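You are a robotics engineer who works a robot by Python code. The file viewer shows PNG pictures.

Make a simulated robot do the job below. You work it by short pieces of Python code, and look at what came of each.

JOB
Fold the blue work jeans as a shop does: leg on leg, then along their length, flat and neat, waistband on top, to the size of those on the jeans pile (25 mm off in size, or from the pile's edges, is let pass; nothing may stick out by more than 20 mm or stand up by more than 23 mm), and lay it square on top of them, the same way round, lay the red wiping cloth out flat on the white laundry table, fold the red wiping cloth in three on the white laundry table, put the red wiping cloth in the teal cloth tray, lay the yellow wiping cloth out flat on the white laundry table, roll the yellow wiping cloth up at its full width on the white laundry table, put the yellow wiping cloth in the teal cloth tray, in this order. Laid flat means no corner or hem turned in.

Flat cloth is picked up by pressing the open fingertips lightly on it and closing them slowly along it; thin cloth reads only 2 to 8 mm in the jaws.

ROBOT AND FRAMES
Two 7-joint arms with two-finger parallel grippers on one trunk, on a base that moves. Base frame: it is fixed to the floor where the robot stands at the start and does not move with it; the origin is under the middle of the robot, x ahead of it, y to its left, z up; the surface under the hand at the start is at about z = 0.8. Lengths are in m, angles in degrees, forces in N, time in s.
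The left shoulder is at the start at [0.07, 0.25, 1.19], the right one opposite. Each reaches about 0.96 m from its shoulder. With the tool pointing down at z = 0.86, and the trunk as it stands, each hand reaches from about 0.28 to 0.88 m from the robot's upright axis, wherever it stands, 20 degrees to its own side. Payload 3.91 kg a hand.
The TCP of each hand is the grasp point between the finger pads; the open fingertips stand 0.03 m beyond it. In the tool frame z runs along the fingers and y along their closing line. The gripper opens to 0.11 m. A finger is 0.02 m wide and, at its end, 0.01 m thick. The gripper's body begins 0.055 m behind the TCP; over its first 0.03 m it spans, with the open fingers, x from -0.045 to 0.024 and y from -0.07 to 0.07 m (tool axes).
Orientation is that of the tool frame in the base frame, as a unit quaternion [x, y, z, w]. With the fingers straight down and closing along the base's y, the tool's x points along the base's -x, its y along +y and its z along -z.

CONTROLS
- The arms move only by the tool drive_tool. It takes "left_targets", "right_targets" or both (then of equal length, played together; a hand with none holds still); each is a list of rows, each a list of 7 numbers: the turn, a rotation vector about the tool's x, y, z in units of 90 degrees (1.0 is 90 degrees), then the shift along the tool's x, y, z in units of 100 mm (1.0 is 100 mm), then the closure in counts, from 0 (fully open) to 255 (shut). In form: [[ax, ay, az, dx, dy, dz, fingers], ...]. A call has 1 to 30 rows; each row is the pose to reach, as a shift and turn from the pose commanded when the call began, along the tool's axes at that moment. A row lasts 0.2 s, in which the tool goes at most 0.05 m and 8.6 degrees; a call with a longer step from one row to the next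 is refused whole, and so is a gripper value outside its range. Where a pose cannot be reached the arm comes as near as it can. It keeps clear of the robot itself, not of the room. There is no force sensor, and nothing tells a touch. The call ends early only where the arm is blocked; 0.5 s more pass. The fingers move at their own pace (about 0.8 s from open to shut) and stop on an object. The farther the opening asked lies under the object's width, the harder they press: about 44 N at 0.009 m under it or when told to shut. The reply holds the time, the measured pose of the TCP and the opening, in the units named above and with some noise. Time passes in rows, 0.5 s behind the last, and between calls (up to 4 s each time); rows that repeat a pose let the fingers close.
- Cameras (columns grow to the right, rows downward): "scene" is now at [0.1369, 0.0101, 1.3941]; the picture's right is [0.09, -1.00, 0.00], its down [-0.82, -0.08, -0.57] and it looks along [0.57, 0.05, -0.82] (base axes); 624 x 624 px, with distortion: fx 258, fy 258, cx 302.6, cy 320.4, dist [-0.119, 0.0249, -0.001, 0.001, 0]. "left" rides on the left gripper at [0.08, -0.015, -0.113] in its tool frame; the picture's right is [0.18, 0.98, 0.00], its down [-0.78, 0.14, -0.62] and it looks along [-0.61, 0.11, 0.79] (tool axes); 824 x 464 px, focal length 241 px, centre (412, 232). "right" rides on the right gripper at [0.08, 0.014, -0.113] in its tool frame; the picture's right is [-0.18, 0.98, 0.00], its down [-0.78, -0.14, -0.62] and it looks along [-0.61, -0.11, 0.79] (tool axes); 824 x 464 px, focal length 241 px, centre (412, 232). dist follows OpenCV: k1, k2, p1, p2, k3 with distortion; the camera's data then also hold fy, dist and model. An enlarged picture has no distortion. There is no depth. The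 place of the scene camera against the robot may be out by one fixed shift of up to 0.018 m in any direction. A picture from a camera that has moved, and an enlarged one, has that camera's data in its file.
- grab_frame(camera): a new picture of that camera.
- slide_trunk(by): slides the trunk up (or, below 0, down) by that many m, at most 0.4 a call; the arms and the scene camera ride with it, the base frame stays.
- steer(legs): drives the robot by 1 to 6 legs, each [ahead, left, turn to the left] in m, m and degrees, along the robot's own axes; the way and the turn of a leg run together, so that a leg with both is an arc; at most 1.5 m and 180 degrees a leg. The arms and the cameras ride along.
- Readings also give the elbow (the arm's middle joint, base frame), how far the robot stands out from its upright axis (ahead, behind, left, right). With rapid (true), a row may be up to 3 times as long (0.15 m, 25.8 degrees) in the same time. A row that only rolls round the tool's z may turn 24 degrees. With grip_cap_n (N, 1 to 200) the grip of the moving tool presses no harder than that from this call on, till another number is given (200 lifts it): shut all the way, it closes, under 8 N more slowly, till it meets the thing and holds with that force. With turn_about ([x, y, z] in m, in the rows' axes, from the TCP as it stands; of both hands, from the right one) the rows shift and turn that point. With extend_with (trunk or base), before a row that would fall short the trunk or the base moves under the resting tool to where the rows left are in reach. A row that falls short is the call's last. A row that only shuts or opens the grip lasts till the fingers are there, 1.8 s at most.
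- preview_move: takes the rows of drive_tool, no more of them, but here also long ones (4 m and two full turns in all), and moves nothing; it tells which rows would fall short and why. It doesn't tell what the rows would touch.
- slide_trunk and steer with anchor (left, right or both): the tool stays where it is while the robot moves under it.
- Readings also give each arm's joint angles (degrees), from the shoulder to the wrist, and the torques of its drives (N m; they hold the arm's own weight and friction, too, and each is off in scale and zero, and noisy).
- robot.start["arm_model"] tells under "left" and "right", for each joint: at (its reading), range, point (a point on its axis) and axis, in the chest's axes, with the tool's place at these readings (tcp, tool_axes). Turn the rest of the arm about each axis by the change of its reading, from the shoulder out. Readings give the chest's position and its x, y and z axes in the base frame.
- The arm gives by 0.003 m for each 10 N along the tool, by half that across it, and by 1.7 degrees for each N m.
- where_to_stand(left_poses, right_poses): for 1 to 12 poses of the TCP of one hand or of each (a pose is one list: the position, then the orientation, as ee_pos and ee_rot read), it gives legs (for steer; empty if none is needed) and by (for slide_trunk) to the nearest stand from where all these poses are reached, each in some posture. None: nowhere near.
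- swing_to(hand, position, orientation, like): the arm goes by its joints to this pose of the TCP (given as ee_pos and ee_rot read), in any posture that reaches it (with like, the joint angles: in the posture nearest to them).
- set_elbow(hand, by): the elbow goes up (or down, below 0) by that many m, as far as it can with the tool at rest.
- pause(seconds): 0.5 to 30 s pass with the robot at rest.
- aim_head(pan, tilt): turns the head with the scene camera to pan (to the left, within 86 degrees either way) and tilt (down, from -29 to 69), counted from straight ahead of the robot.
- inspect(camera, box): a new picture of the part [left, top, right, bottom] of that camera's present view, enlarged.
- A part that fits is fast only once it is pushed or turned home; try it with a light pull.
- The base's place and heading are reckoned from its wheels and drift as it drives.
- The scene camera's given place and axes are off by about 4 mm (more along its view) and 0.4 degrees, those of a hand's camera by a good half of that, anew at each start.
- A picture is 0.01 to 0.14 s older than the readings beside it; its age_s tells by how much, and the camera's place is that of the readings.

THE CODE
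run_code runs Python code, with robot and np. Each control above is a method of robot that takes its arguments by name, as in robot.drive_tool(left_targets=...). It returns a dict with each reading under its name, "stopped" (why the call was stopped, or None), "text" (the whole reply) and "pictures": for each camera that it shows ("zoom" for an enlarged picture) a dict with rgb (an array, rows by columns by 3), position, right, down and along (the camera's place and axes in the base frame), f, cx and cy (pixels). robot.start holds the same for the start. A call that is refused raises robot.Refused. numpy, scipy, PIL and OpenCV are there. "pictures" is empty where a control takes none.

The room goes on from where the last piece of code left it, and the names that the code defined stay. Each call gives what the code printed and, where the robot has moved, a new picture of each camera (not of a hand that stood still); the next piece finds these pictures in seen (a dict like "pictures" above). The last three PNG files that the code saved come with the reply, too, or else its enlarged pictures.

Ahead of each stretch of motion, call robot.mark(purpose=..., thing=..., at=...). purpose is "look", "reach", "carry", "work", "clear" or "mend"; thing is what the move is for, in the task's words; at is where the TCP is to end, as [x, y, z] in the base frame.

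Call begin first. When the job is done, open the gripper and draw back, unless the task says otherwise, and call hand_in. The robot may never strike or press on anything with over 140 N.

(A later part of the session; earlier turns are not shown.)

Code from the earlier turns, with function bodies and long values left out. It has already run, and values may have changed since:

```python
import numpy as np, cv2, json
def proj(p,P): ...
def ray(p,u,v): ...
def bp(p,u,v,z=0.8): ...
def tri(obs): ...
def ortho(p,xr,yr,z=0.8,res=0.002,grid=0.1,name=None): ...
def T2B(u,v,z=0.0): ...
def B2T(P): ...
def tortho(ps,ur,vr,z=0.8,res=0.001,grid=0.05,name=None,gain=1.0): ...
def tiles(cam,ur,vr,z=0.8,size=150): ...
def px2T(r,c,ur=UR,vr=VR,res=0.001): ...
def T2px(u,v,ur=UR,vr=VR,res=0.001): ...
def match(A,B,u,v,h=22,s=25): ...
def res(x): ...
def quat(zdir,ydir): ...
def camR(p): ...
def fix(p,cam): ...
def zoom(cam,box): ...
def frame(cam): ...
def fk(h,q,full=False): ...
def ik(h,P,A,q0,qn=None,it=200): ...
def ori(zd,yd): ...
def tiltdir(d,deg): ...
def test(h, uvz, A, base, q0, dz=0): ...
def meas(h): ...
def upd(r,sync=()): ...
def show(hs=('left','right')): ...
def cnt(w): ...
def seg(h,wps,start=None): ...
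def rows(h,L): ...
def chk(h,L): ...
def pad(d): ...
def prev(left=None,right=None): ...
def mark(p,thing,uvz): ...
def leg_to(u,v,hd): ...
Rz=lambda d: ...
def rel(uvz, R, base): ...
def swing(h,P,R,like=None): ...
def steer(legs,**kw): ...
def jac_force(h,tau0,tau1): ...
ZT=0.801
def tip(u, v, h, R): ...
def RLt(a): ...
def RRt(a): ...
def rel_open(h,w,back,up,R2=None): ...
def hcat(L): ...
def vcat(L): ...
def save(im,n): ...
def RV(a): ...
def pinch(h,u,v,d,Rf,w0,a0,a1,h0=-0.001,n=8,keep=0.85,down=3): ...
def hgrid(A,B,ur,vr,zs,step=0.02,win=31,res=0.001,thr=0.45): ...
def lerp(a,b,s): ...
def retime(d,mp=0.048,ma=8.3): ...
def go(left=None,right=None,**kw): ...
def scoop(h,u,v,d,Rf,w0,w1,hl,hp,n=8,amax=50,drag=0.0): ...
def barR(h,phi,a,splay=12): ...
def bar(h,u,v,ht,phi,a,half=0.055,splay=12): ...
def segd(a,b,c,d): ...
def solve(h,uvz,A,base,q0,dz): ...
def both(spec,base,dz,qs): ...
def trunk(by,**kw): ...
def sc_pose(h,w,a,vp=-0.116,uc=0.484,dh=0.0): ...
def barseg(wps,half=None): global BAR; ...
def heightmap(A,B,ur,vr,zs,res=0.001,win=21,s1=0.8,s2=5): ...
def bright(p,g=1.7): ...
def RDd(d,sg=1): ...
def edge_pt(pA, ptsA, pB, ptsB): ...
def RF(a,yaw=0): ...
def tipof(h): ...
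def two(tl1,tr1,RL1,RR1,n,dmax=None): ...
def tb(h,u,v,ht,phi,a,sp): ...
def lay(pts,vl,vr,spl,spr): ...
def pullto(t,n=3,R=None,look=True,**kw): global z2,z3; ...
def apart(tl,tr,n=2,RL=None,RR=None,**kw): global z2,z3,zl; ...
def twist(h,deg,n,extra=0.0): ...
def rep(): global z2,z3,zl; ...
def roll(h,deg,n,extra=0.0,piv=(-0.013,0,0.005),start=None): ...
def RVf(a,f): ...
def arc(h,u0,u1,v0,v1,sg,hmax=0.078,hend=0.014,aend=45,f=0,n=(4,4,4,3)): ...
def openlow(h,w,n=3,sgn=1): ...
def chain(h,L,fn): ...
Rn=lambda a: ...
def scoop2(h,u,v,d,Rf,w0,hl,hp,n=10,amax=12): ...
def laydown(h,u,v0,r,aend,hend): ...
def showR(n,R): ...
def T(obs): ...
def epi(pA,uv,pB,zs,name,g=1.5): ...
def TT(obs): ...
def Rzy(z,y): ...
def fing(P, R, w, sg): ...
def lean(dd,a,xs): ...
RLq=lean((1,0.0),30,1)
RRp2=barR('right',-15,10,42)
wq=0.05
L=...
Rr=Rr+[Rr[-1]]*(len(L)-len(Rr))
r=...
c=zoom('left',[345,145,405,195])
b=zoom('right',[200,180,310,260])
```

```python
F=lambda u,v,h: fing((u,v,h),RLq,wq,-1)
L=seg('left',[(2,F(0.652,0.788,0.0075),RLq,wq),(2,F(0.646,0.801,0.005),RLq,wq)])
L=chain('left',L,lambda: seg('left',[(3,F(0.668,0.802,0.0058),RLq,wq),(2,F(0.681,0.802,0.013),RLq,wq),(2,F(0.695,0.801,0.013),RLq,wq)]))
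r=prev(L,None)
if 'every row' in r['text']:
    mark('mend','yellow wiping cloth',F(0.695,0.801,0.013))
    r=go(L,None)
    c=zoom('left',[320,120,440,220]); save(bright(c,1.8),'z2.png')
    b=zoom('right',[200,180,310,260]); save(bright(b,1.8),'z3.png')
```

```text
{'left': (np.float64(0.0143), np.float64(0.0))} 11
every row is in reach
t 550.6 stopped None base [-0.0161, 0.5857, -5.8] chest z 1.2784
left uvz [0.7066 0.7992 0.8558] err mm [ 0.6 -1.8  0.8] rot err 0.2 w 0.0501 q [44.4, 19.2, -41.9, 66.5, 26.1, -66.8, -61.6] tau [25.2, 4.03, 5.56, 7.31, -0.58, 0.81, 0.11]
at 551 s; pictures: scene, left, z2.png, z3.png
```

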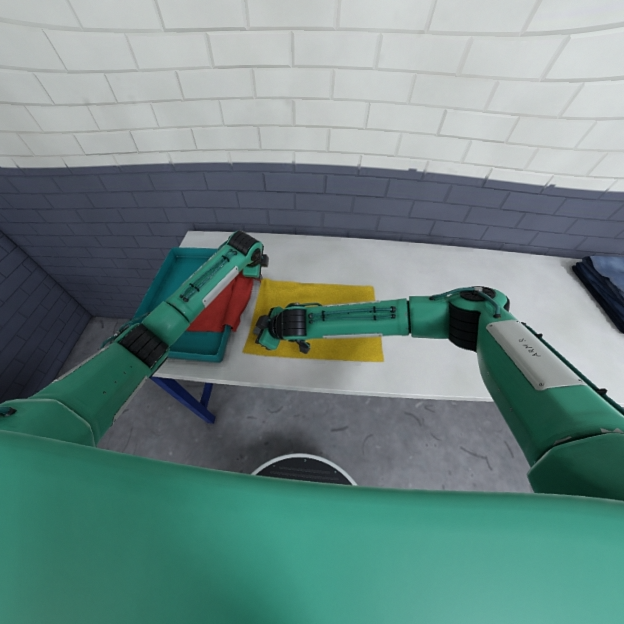

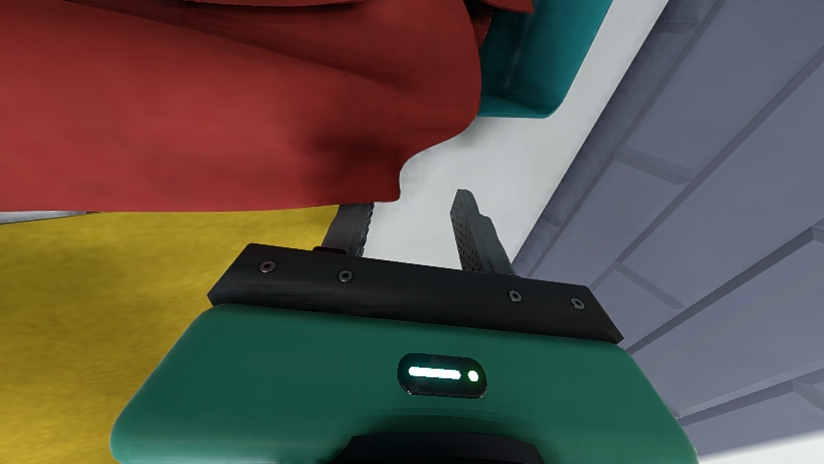

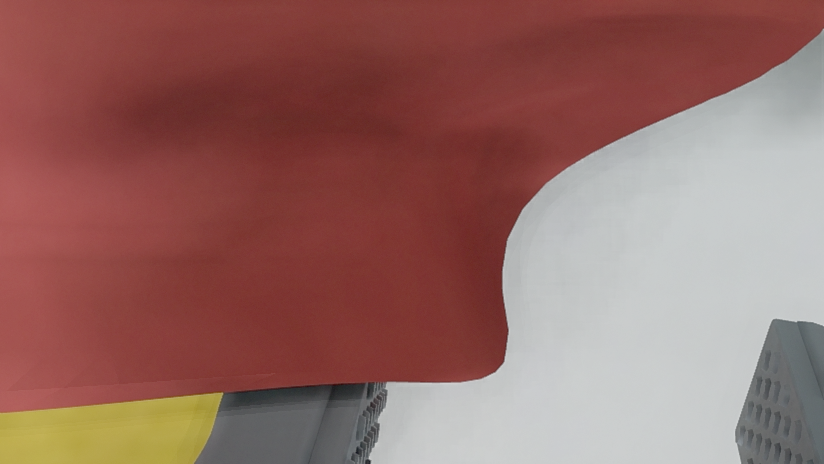

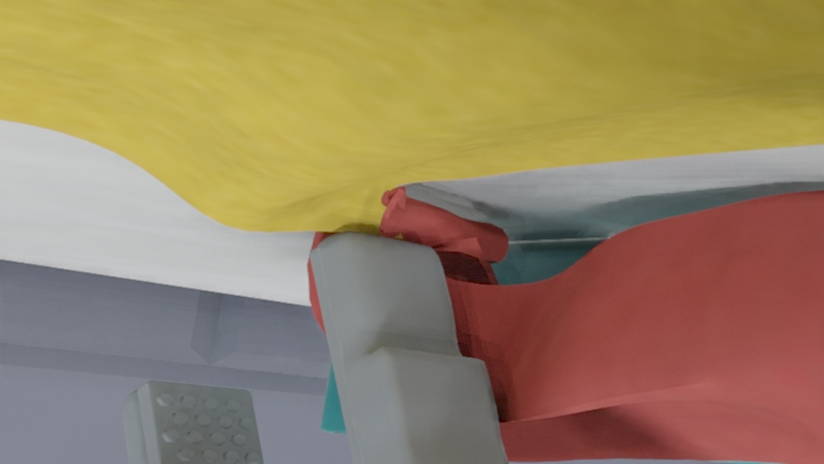

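```python
a=zoom('scene',[238,255,288,305]); a2=zoom('scene',[170,240,290,360])
save(hcat([bright(a,1.5),bright(a2,1.5)]),'z1.png')
```

```text
at 551 s; pictures: z1.png
```

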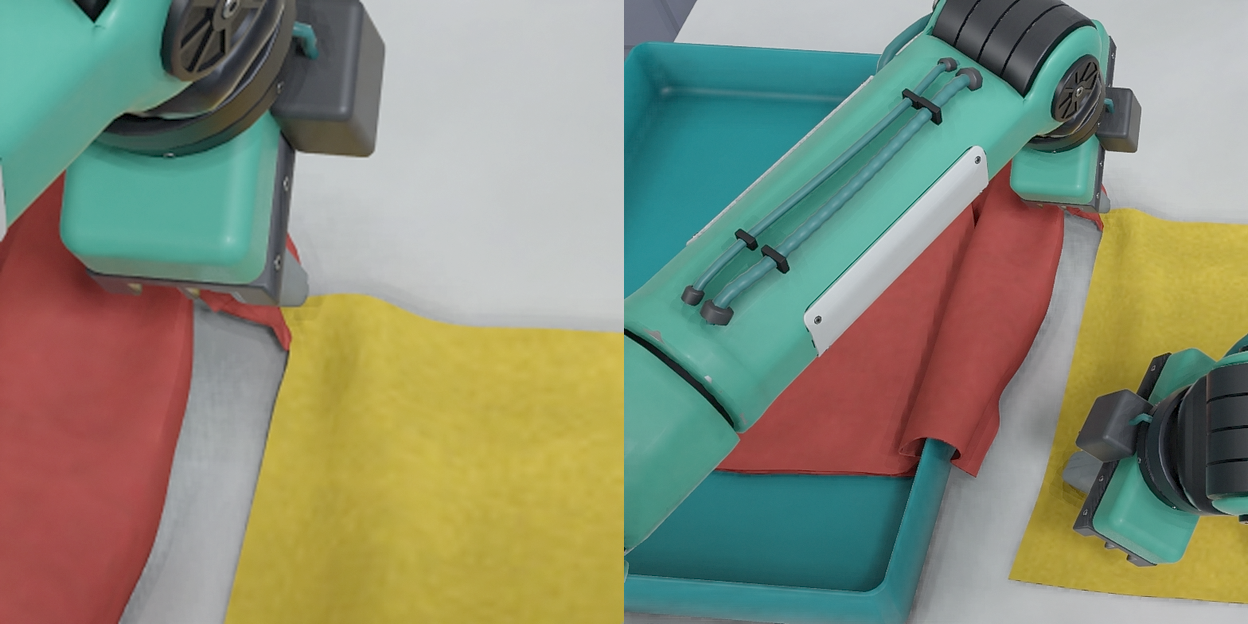

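```python
RLv=barR('left',0,15,0)
L=seg('left',[(2,F(0.70,0.785,0.03),RLq,wq),(4,tip(0.70,0.745,0.09,RLv),RLv,wq)])
r=prev(L,None)
if 'every row' in r['text']:
    mark('clear','yellow wiping cloth',tip(0.70,0.745,0.09,RLv))
    r=go(L,None)
    c=zoom('left',[330,30,490,150]); save(bright(c,1.8),'z2.png')
    b=zoom('right',[200,180,310,260]); save(bright(b,1.8),'z3.png')
    a=zoom('scene',[238,255,288,305]); save(bright(a,1.5),'z1.png')
```

```text
{'left': (np.float64(0.0194), np.float64(3.8))} 6
every row is in reach
t 552.6 stopped None base [-0.0161, 0.5857, -5.8] chest z 1.2784
left uvz [0.6916 0.7437 0.9198] err mm [-0.6 -1.3 -0.2] rot err 0.5 w 0.05 q [52.6, 13.3, -42.1, 64.5, 32.5, -87.6, -61.3] tau [27.91, 0.72, 5.57, 6.92, -0.34, 0.28, 0.02]
at 553 s; pictures: scene, left, z2.png, z3.png, z1.png
```

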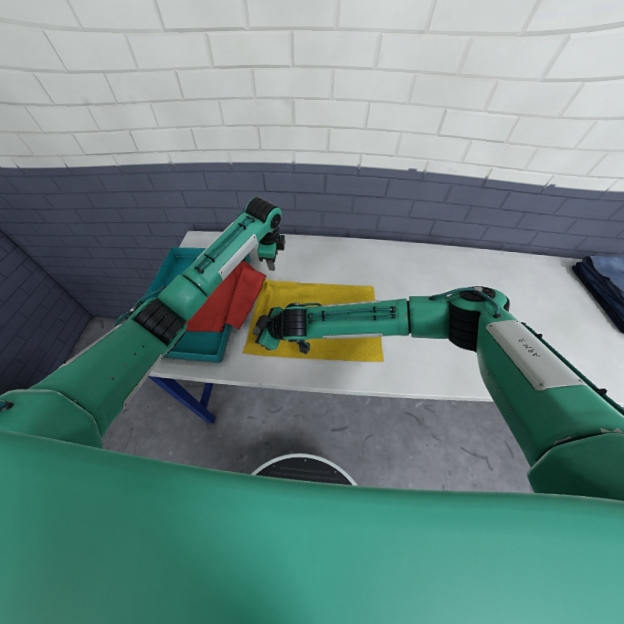

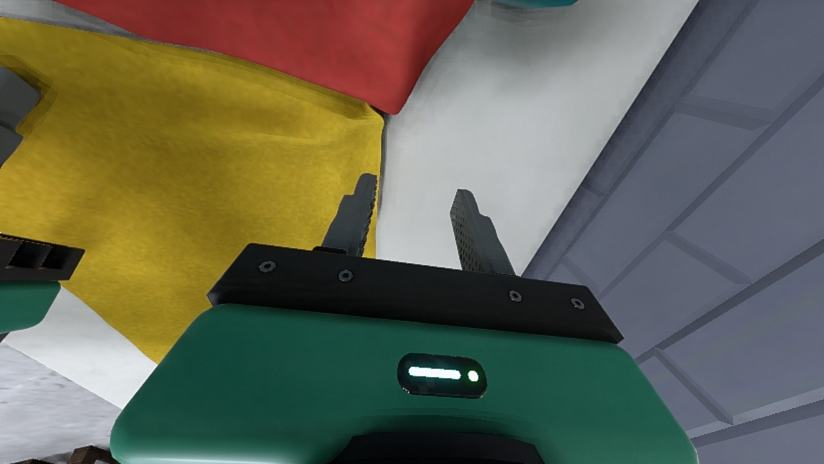

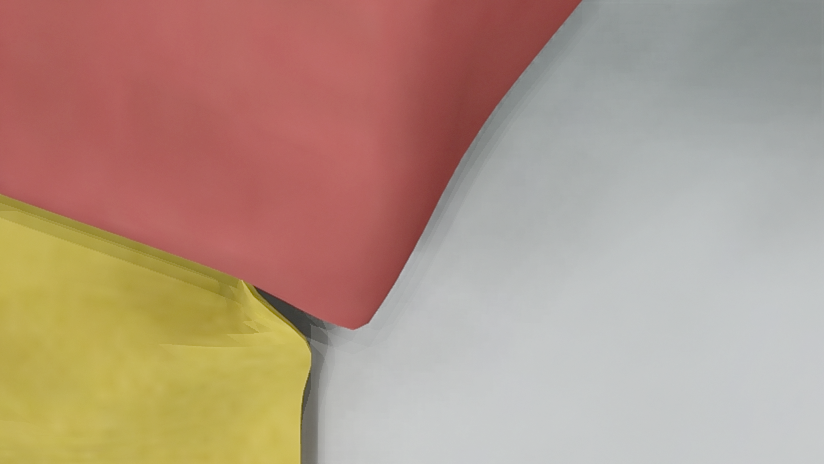

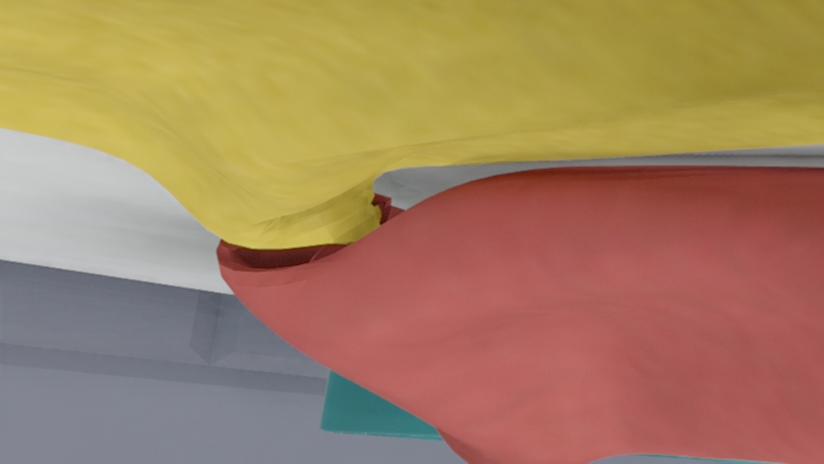

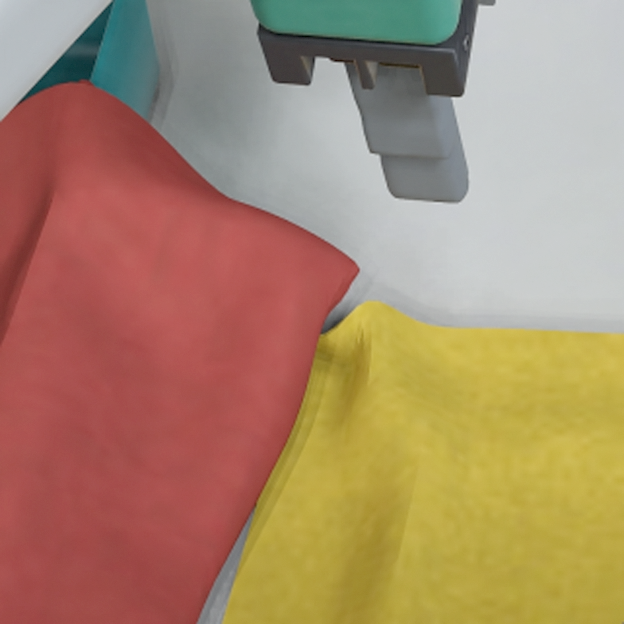

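```python
RRg=barR('right',-50,0,20); showR('RRg',RRg)
Rr=seg('right',[(2,tip(0.475,0.76,0.04,RRp2),RRp2,0.0),(8,tip(0.55,0.45,0.04,RRg),RRg,0.0),(2,tip(0.553,0.425,0.0045,RRg),RRg,0.0)])
Rr=chain('right',Rr,lambda: seg('right',[(1,None,None,0.0),(5,tip(0.548,0.392,0.0045,RRg),RRg,0.0)]))
r=prev(None,Rr)
if 'every row' in r['text']:
    mark('work','yellow wiping cloth',tip(0.548,0.392,0.0045,RRg))
    r=go(None,Rr)
    c=zoom('left',[320,60,480,180]); save(bright(c,1.8),'z2.png')
    a=zoom('scene',[238,255,298,315]); save(bright(a,1.5),'z1.png')
```

```text
RRg x [-0.72 -0.6  -0.34] y [-0.64  0.77  0.  ] z [ 0.26  0.22 -0.94]
{'right': (np.float64(0.0518), np.float64(5.5))} 18
every row is in reach
t 557.0 stopped None base [-0.0161, 0.5857, -5.8] chest z 1.2793
right uvz [0.5396 0.3837 0.8333] err mm [-0.5 -1.7 -0.4] rot err 0.1 w 0.0 q [74.6, 42.1, -108.7, 93.5, 66.5, -43.3, 22.7] tau [22.18, 2.5, 8.98, 0.18, -0.3, -0.09, -0.06]
at 557 s; pictures: scene, right, z2.png, z1.png
```

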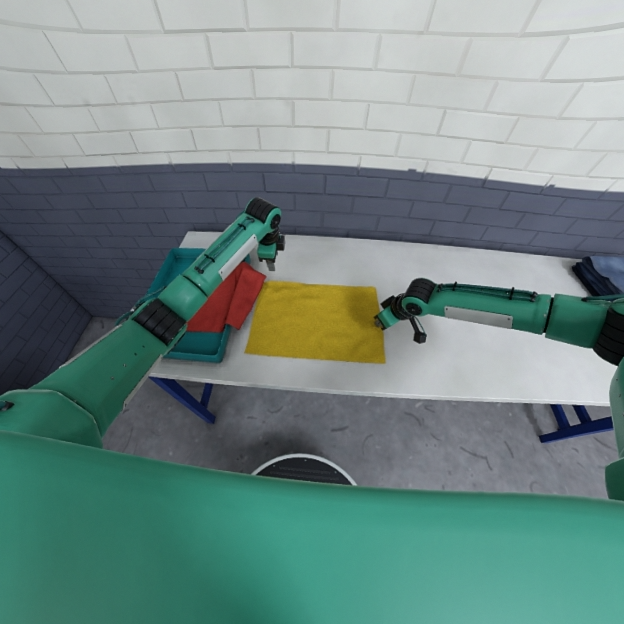

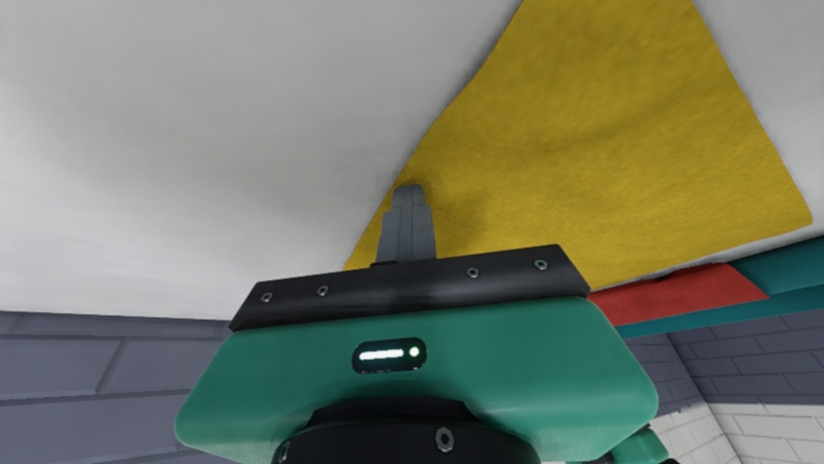

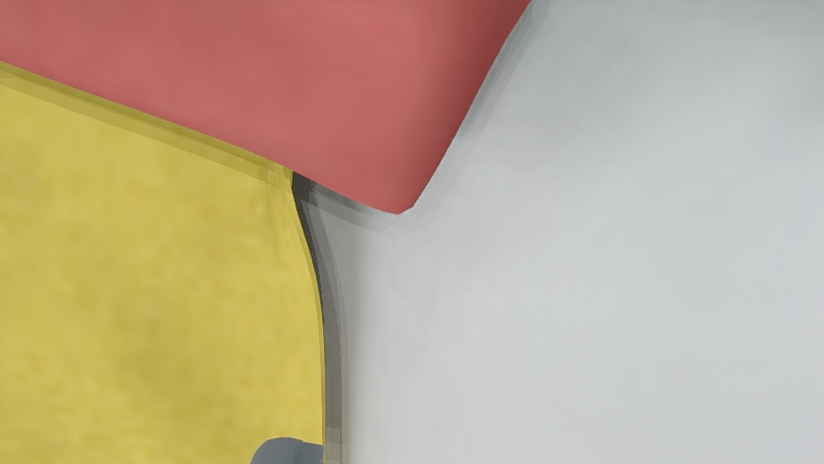

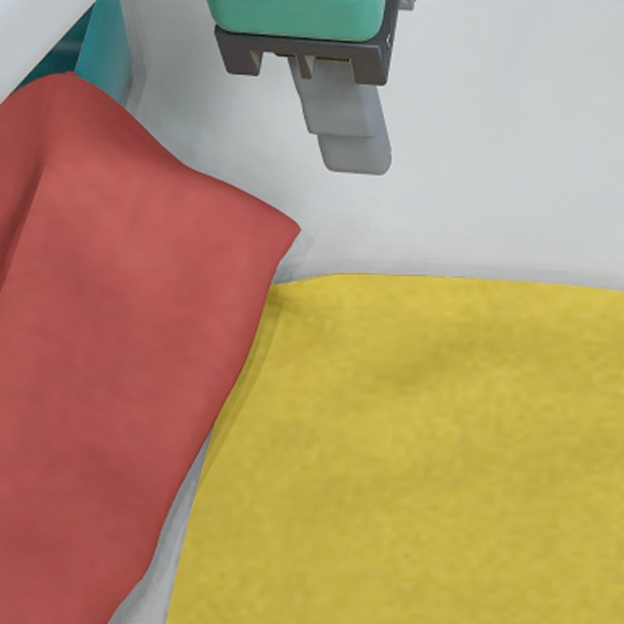

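```python
Rr=seg('right',[(1,tip(0.548,0.396,0.010,RRg),RRg,0.0),(2,tip(0.552,0.408,0.0012,RRg),RRg,0.0)])
Rr=chain('right',Rr,lambda: seg('right',[(1,None,None,0.0),(5,tip(0.550,0.378,0.0012,RRg),RRg,0.0)]))
r=prev(None,Rr)
if 'every row' in r['text']:
    mark('work','yellow wiping cloth',tip(0.550,0.378,0.0012,RRg))
    r=go(None,Rr)
    c=zoom('left',[320,60,480,180]); save(bright(c,1.8),'z2.png')
    a=zoom('scene',[238,255,298,315]); save(bright(a,1.5),'z1.png')
```

```text
{'right': (np.float64(0.0102), 0)} 9
every row is in reach
t 559.1 stopped None base [-0.0161, 0.5857, -5.8] chest z 1.2812
right uvz [0.5411 0.3708 0.833 ] err mm [-1.1 -0.6  2.6] rot err 0.3 w 0.0 q [74.9, 43.1, -109.2, 92.9, 67.9, -42.1, 20.7] tau [17.89, 4.5, 5.65, -1.38, -0.3, -0.58, -0.19]
at 559 s; pictures: scene, right, z2.png, z1.png
```

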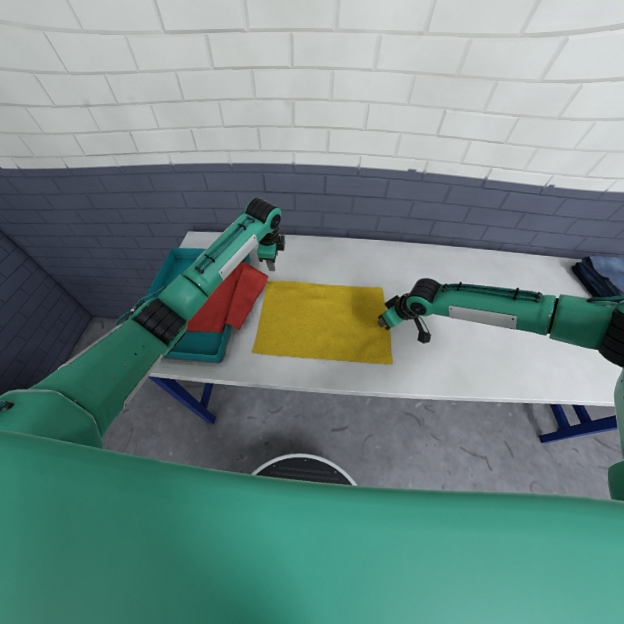

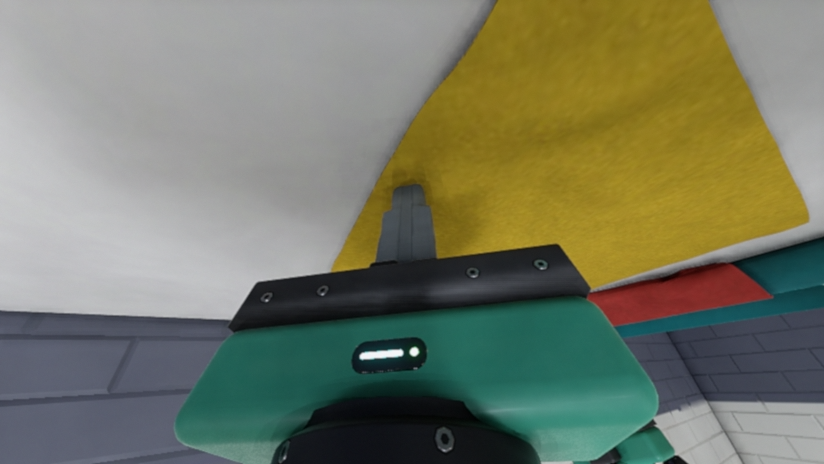

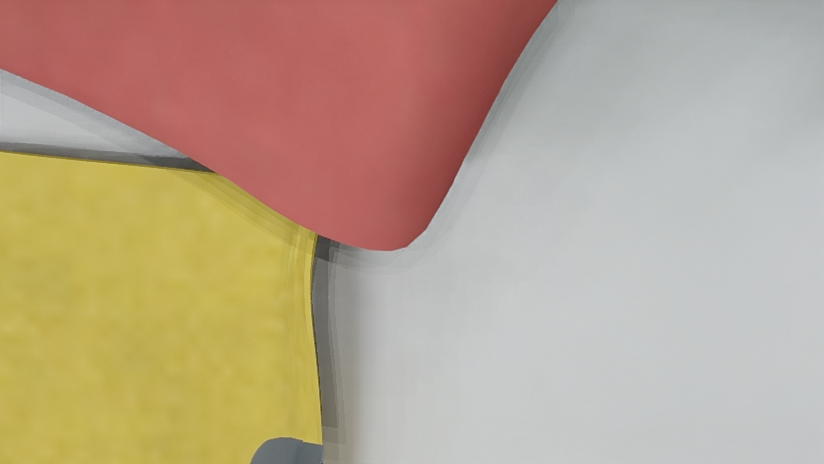

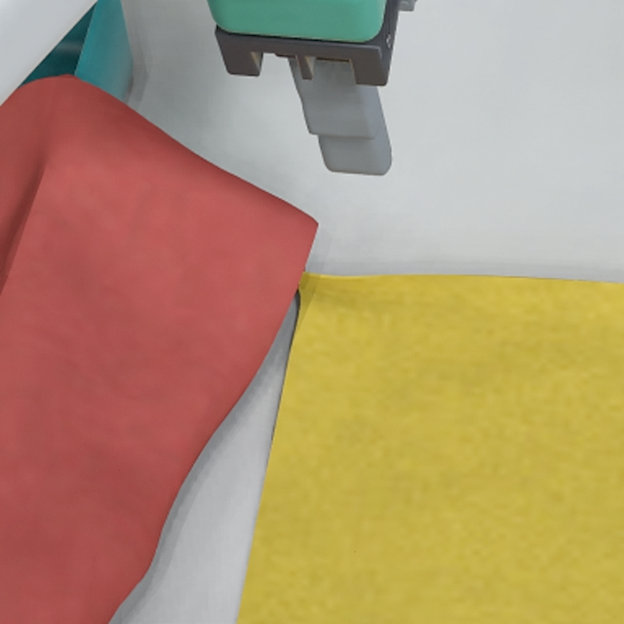

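```python
RN=RVf(20,0); RFa=RVf(10,15)
Rr=seg('right',[(2,tip(0.545,0.375,0.04,RRg),RRg,0.0),(10,tip(0.44,0.34,0.10,RN),RN,0.06)])
L=seg('left',[(12,tip(0.66,0.62,0.13,RFa),RFa,0.06)])
r=prev(L,Rr)
if 'every row' in r['text']:
    mark('clear','yellow wiping cloth',tip(0.44,0.34,0.10,RN))
    r=go(L,Rr)
    im=tiles('scene',(0.3,0.8),(0.3,1.05),ZT,90)
    save(tortho(im,(0.3,0.8),(0.3,1.05),ZT+0.002,0.0007,0.05,None,1.4),'o.png')
```

```text
{'left': (np.float64(0.0118), np.float64(7.3)), 'right': (np.float64(0.0223), np.float64(4.6))} 12
every row is in reach
t 562.9 stopped None base [-0.0161, 0.5857, -5.8] chest z 1.277
left uvz [0.6509 0.6145 0.9601] err mm [-1.3 -0.5  0.6] rot err 0.2 w 0.0603 q [48.6, -7.3, -30.9, 65.9, 2.8, -102.9, 27.1] tau [25.51, -4.6, 1.91, 8.18, -0.46, 0.28, 0.04]
right uvz [0.4392 0.328  0.929 ] err mm [-0.8 -1.7 -0.2] rot err 0.4 w 0.0601 q [81.0, 59.7, -104.9, 110.2, 91.4, -55.0, 46.9] tau [18.36, 3.6, 9.08, 0.55, 0.08, -0.03, -0.19]
at 563 s; pictures: scene, right, left, o.png
```

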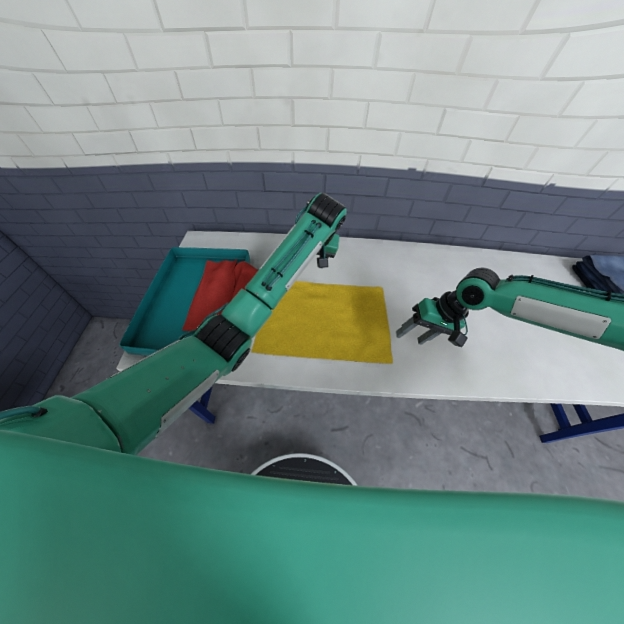

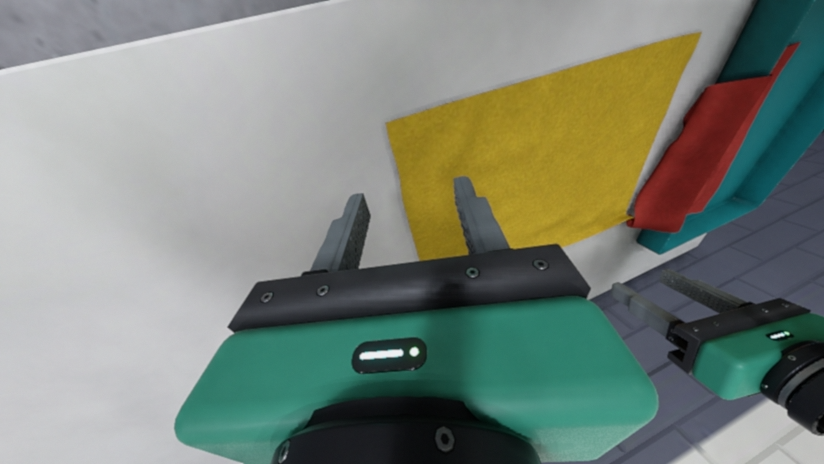

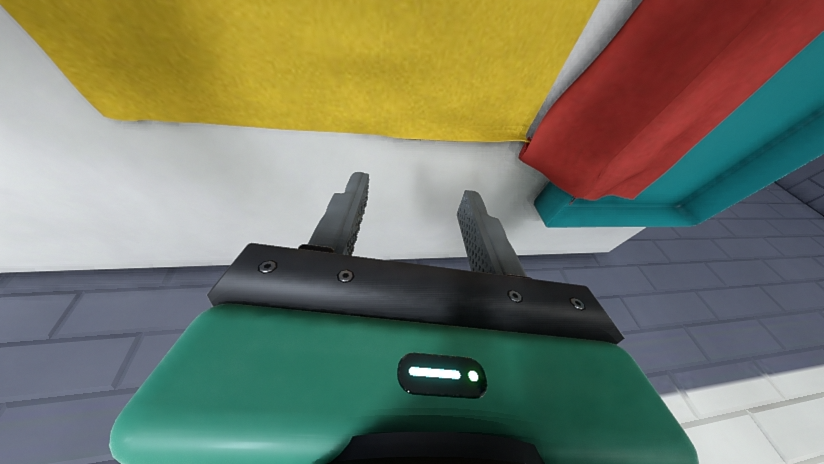

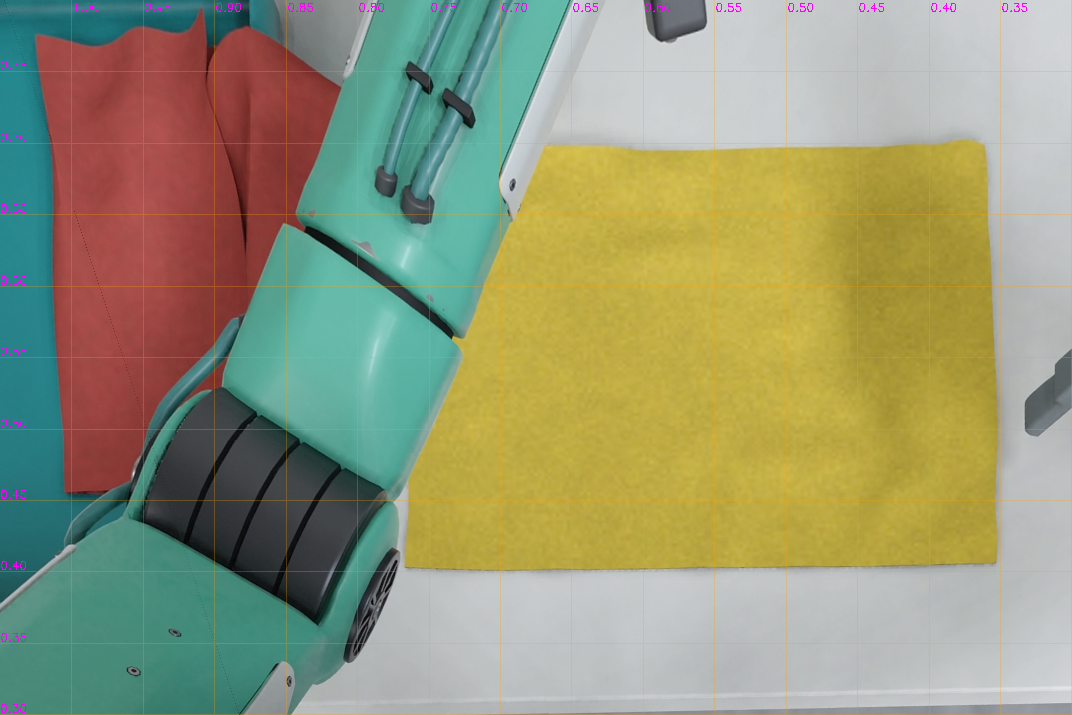

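```python
c=zoom('left',[470,110,560,170]); save(bright(c,1.7),'z2.png')
b=zoom('right',[580,190,660,250]); save(bright(b,1.7),'z3.png')
c2=zoom('left',[80,90,200,150]); save(bright(c2,1.5),'z1.png')
```

```text
at 563 s; pictures: z2.png, z3.png, z1.png
```

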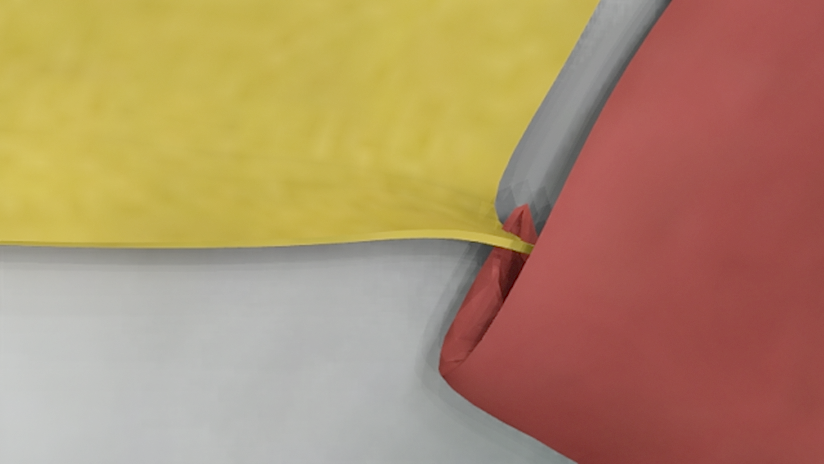

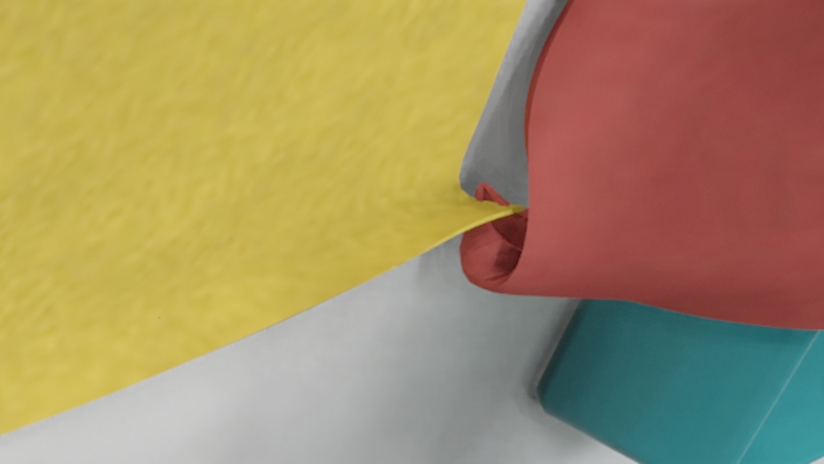

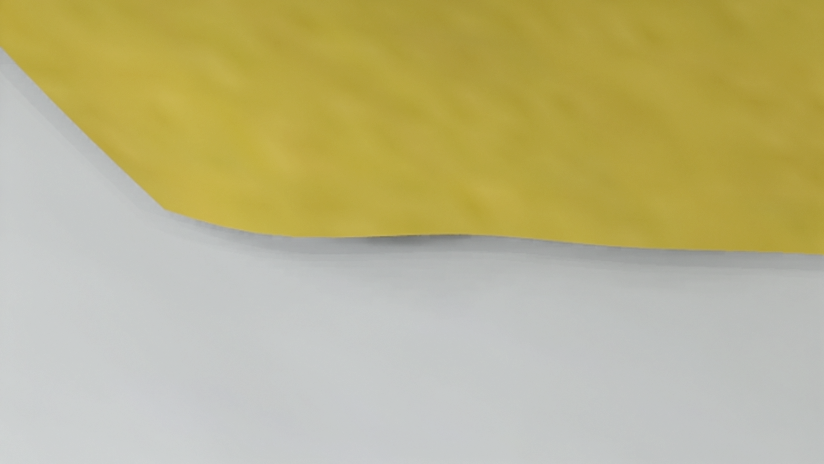

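```python
print('Q',TT([(c,533,248),(b,527,208)]))
print('Y1',TT([(c,497,207),(b,461,185)]))
print('redtip',TT([(c,525,204),(b,483,184)]))
print('redfold',TT([(c,441,370),(b,480,288)]))
eb=[(527,208),(500,214),(470,228),(430,250),(380,276),(300,313),(200,355),(100,395),(0,435)]
for p in [(500,240),(470,236),(430,234),(380,238),(300,244),(200,246),(100,245)]: print(p,edge_pt(c,[p],b,eb))
```

```text
Q (array([0.6829, 0.7806, 0.0148]), np.float64(0.0015))
Y1 (array([ 0.6866,  0.784 , -0.0019]), np.float64(0.0019))
redtip (array([0.6837, 0.7847, 0.0023]), np.float64(0.0023))
redfold (array([0.7064, 0.7784, 0.0141]), np.float64(0.0022))
(500, 240) [(array([0.679, 0.772, 0.819]), 0.0001)]
(470, 236) [(array([0.679, 0.768, 0.818]), 0.0)]
(430, 234) [(array([0.68 , 0.762, 0.817]), 0.0)]
(380, 238) [(array([0.682, 0.755, 0.817]), 0.0)]
(300, 244) [(array([0.684, 0.743, 0.816]), 0.0)]
(200, 246) [(array([0.686, 0.728, 0.816]), 0.0)]
(100, 245) [(array([0.688, 0.713, 0.815]), 0.0001)]
at 563 s; pictures: none, as the robot has not moved
```

```python
RRh=RVf(10,15); showR('RRh',RRh)
Rr=seg('right',[(7,tip(0.428,0.60,0.04,RRh),RRh,0.0),(2,tip(0.425,0.625,0.001,RRh),RRh,0.0)])
Rr=chain('right',Rr,lambda: seg('right',[(1,None,None,0.0),(6,tip(0.383,0.622,0.001,RRh),RRh,0.0)]))
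r=prev(None,Rr)
```

```text
RRh x [-0.97  0.04 -0.25] y [0.   0.98 0.17] z [ 0.26  0.17 -0.95]
{'right': (np.float64(0.0551), np.float64(2.6))} 16
every row is in reach
at 563 s; pictures: scene
```

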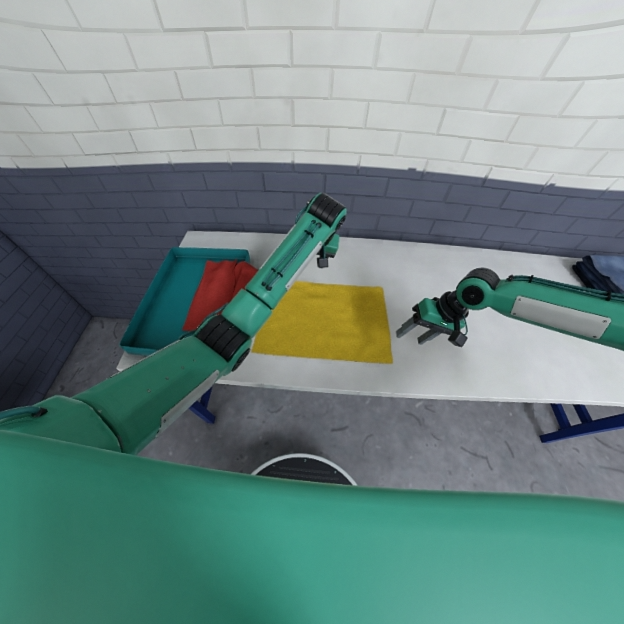

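```python
Rr=seg('right',[(8,tip(0.428,0.60,0.04,RRh),RRh,0.0),(2,tip(0.425,0.625,0.001,RRh),RRh,0.0)])
Rr=chain('right',Rr,lambda: seg('right',[(1,None,None,0.0),(6,tip(0.383,0.622,0.001,RRh),RRh,0.0)]))
mark('work','yellow wiping cloth',tip(0.383,0.622,0.001,RRh))
r=go(None,Rr)
c=zoom('left',[470,70,590,160]); save(bright(c,1.7),'z2.png')
```

```text
t 566.7 stopped None base [-0.0161, 0.5857, -5.8] chest z 1.2792
right uvz [0.3752 0.6172 0.8334] err mm [0.  0.3 2.9] rot err 0.6 w 0.0001 q [69.1, 16.7, -109.8, 107.1, 43.4, -66.5, 106.7] tau [16.61, -0.37, 5.31, 1.58, 0.32, -0.18, -0.2]
at 567 s; pictures: scene, right, z2.png
```

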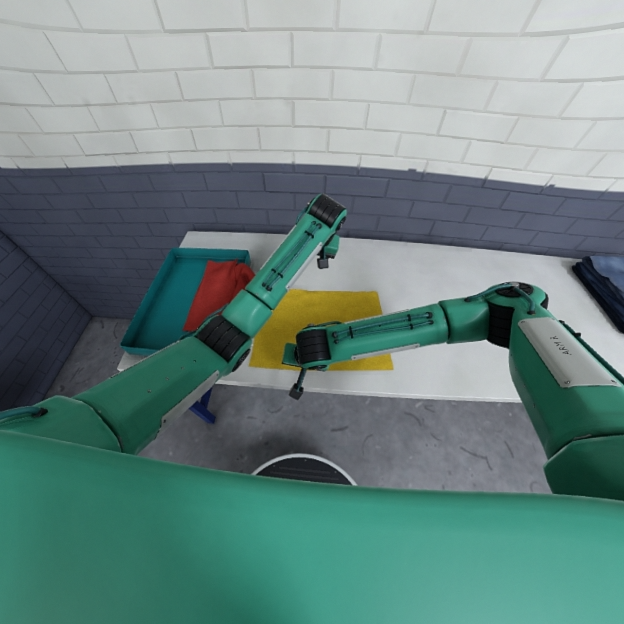

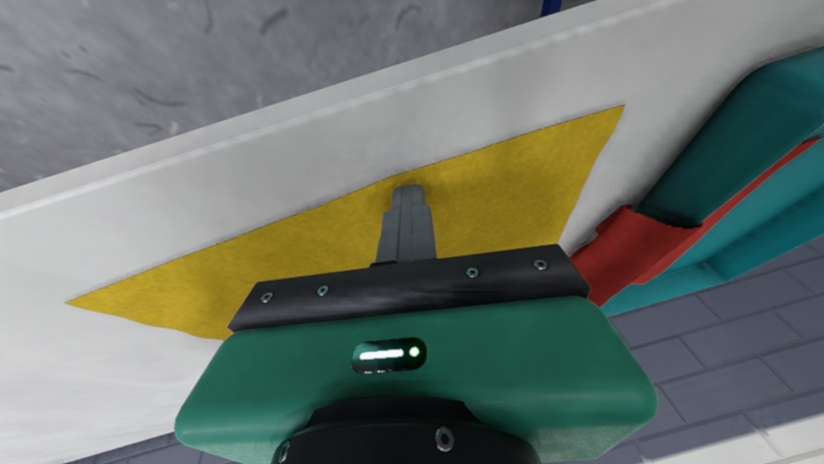

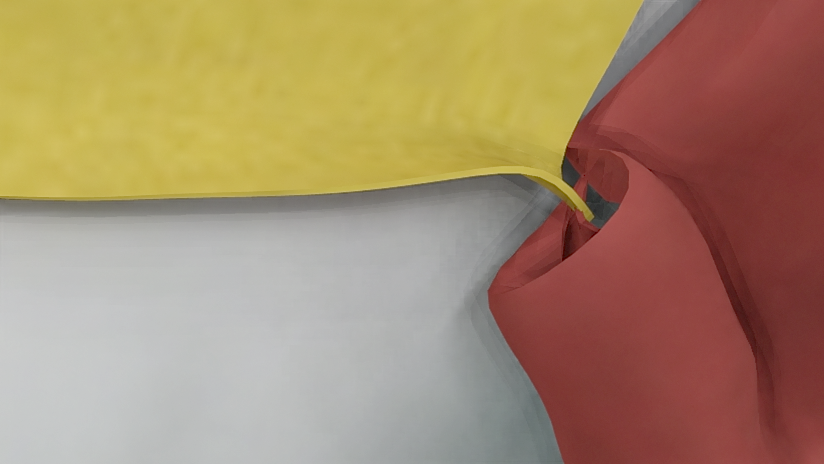

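```python
for n,p,hh in [('Q',(590,218),0.015),('Q',(590,218),0.010),('Y1',(563,165),0.002),('A1',(520,170),0.018),('e2',(400,184),0.014),('e3',(200,198),0.01),('e4',(0,198),0.005),('redfold',(489,295),0.012),('BQ',(642,0),0.002)]:
    print(n,hh,np.round(B2T(bp(c,p[0],p[1],ZT+hh)),3))
```

```text
Q 0.015 [0.644 0.798 0.816]
Q 0.01 [0.646 0.803 0.811]
Y1 0.002 [0.64  0.796 0.803]
A1 0.018 [0.636 0.774 0.819]
e2 0.014 [0.643 0.753 0.815]
e3 0.01 [0.652 0.715 0.811]
e4 0.005 [0.659 0.677 0.806]
redfold 0.012 [0.664 0.79  0.813]
BQ 0.002 [0.61  0.79  0.803]
at 567 s; pictures: none, as the robot has not moved
```

```python
RLi=lean((1,0.3),12,1); showR('RLi',RLi)
RLi=RVf(5,12)
L=seg('left',[(5,tip(0.615,0.715,0.04,RLi),RLi,0.0),(2,tip(0.630,0.728,0.008,RLi),RLi,0.0)])
L=chain('left',L,lambda: seg('left',[(2,tip(0.641,0.750,0.0045,RLi),RLi,0.0),(2,tip(0.644,0.772,0.0045,RLi),RLi,0.0),(2,tip(0.650,0.786,0.003,RLi),RLi,0.0)]))
r=prev(L,None)
if 'every row' in r['text']:
    mark('work','yellow wiping cloth',tip(0.650,0.786,0.003,RLi))
    r=go(L,None)
    c=zoom('left',[330,120,510,230]); save(bright(c,1.7),'z2.png')
```

```text
RLi x [-0.29  0.96  0.  ] y [0.94 0.28 0.21] z [ 0.2   0.06 -0.98]
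{'left': (np.float64(0.0374), np.float64(1.2))} 13
every row is in reach
t 570.4 stopped None base [-0.0161, 0.5857, -5.8] chest z 1.2794
left uvz [0.6422 0.7825 0.8336] err mm [-1.5 -1.   0.4] rot err 0.3 w 0.0 q [37.4, 6.9, -22.8, 67.3, 10.6, -90.0, 16.6] tau [23.03, 0.22, 2.28, 7.62, -0.34, 0.3, 0.1]
at 570 s; pictures: scene, left, z2.png
```

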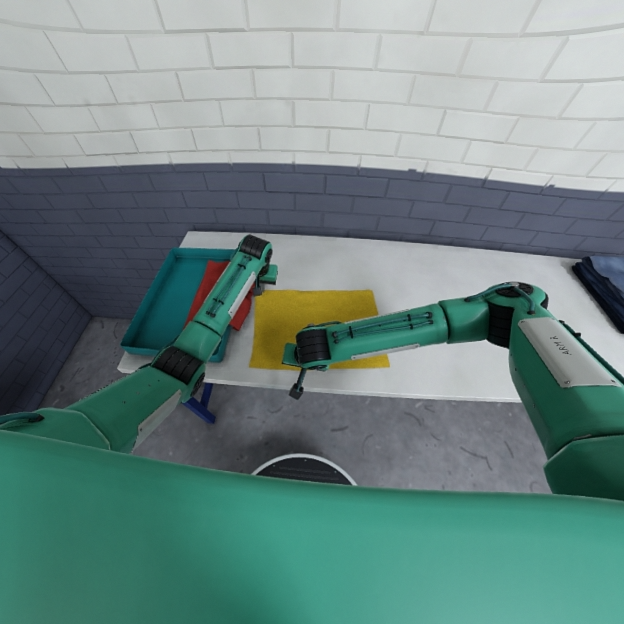

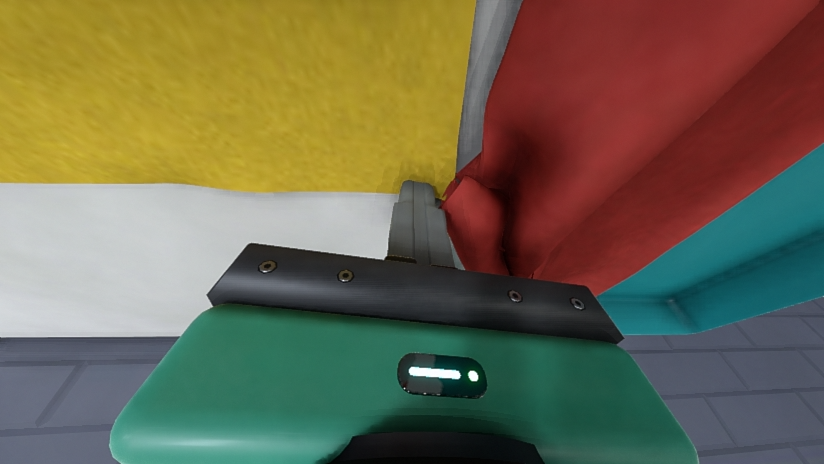

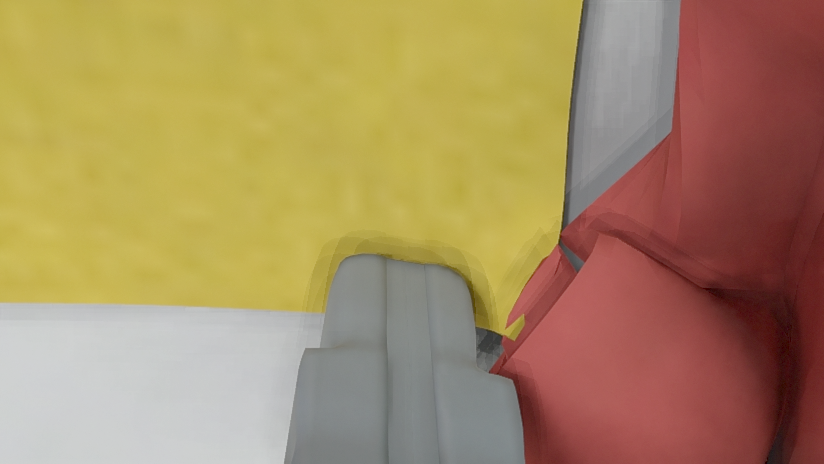

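```python
L=seg('left',[(1,None,None,0.0),(2,tip(0.652,0.778,0.03,RLi),RLi,0.0),(6,tip(0.65,0.66,0.11,RFa),RFa,0.06)])
Rr=seg('right',[(1,None,None,0.0),(2,tip(0.383,0.615,0.035,RRh),RRh,0.0),(6,tip(0.41,0.40,0.10,RN),RN,0.06)])
r=prev(L,Rr)
if 'every row' in r['text']:
    mark('clear','yellow wiping cloth',tip(0.65,0.66,0.11,RFa))
    r=go(L,Rr)
    c=zoom('left',[450,90,570,180]); save(bright(c,1.7),'z2.png')
    b=zoom('right',[560,160,680,250]); save(bright(b,1.7),'z3.png')
```

```text
{'left': (np.float64(0.0331), np.float64(1.0)), 'right': (np.float64(0.0595), np.float64(3.0))} 9
every row is in reach
t 573.4 stopped None base [-0.0161, 0.5857, -5.8] chest z 1.2745
left uvz [0.6409 0.6533 0.9396] err mm [-1.3 -1.7  0.1] rot err 0.2 w 0.0603 q [44.8, -2.9, -30.6, 71.4, 3.8, -102.9, 25.5] tau [24.4, -2.84, 2.73, 8.01, -0.38, 0.31, 0.06]
right uvz [0.4093 0.3876 0.9294] err mm [-0.7 -2.1  0.2] rot err 0.2 w 0.0602 q [81.5, 54.9, -106.6, 116.5, 84.1, -53.5, 60.7] tau [17.4, 1.59, 8.1, 0.84, -0.12, 0.23, -0.13]
at 573 s; pictures: scene, right, left, z2.png, z3.png
```

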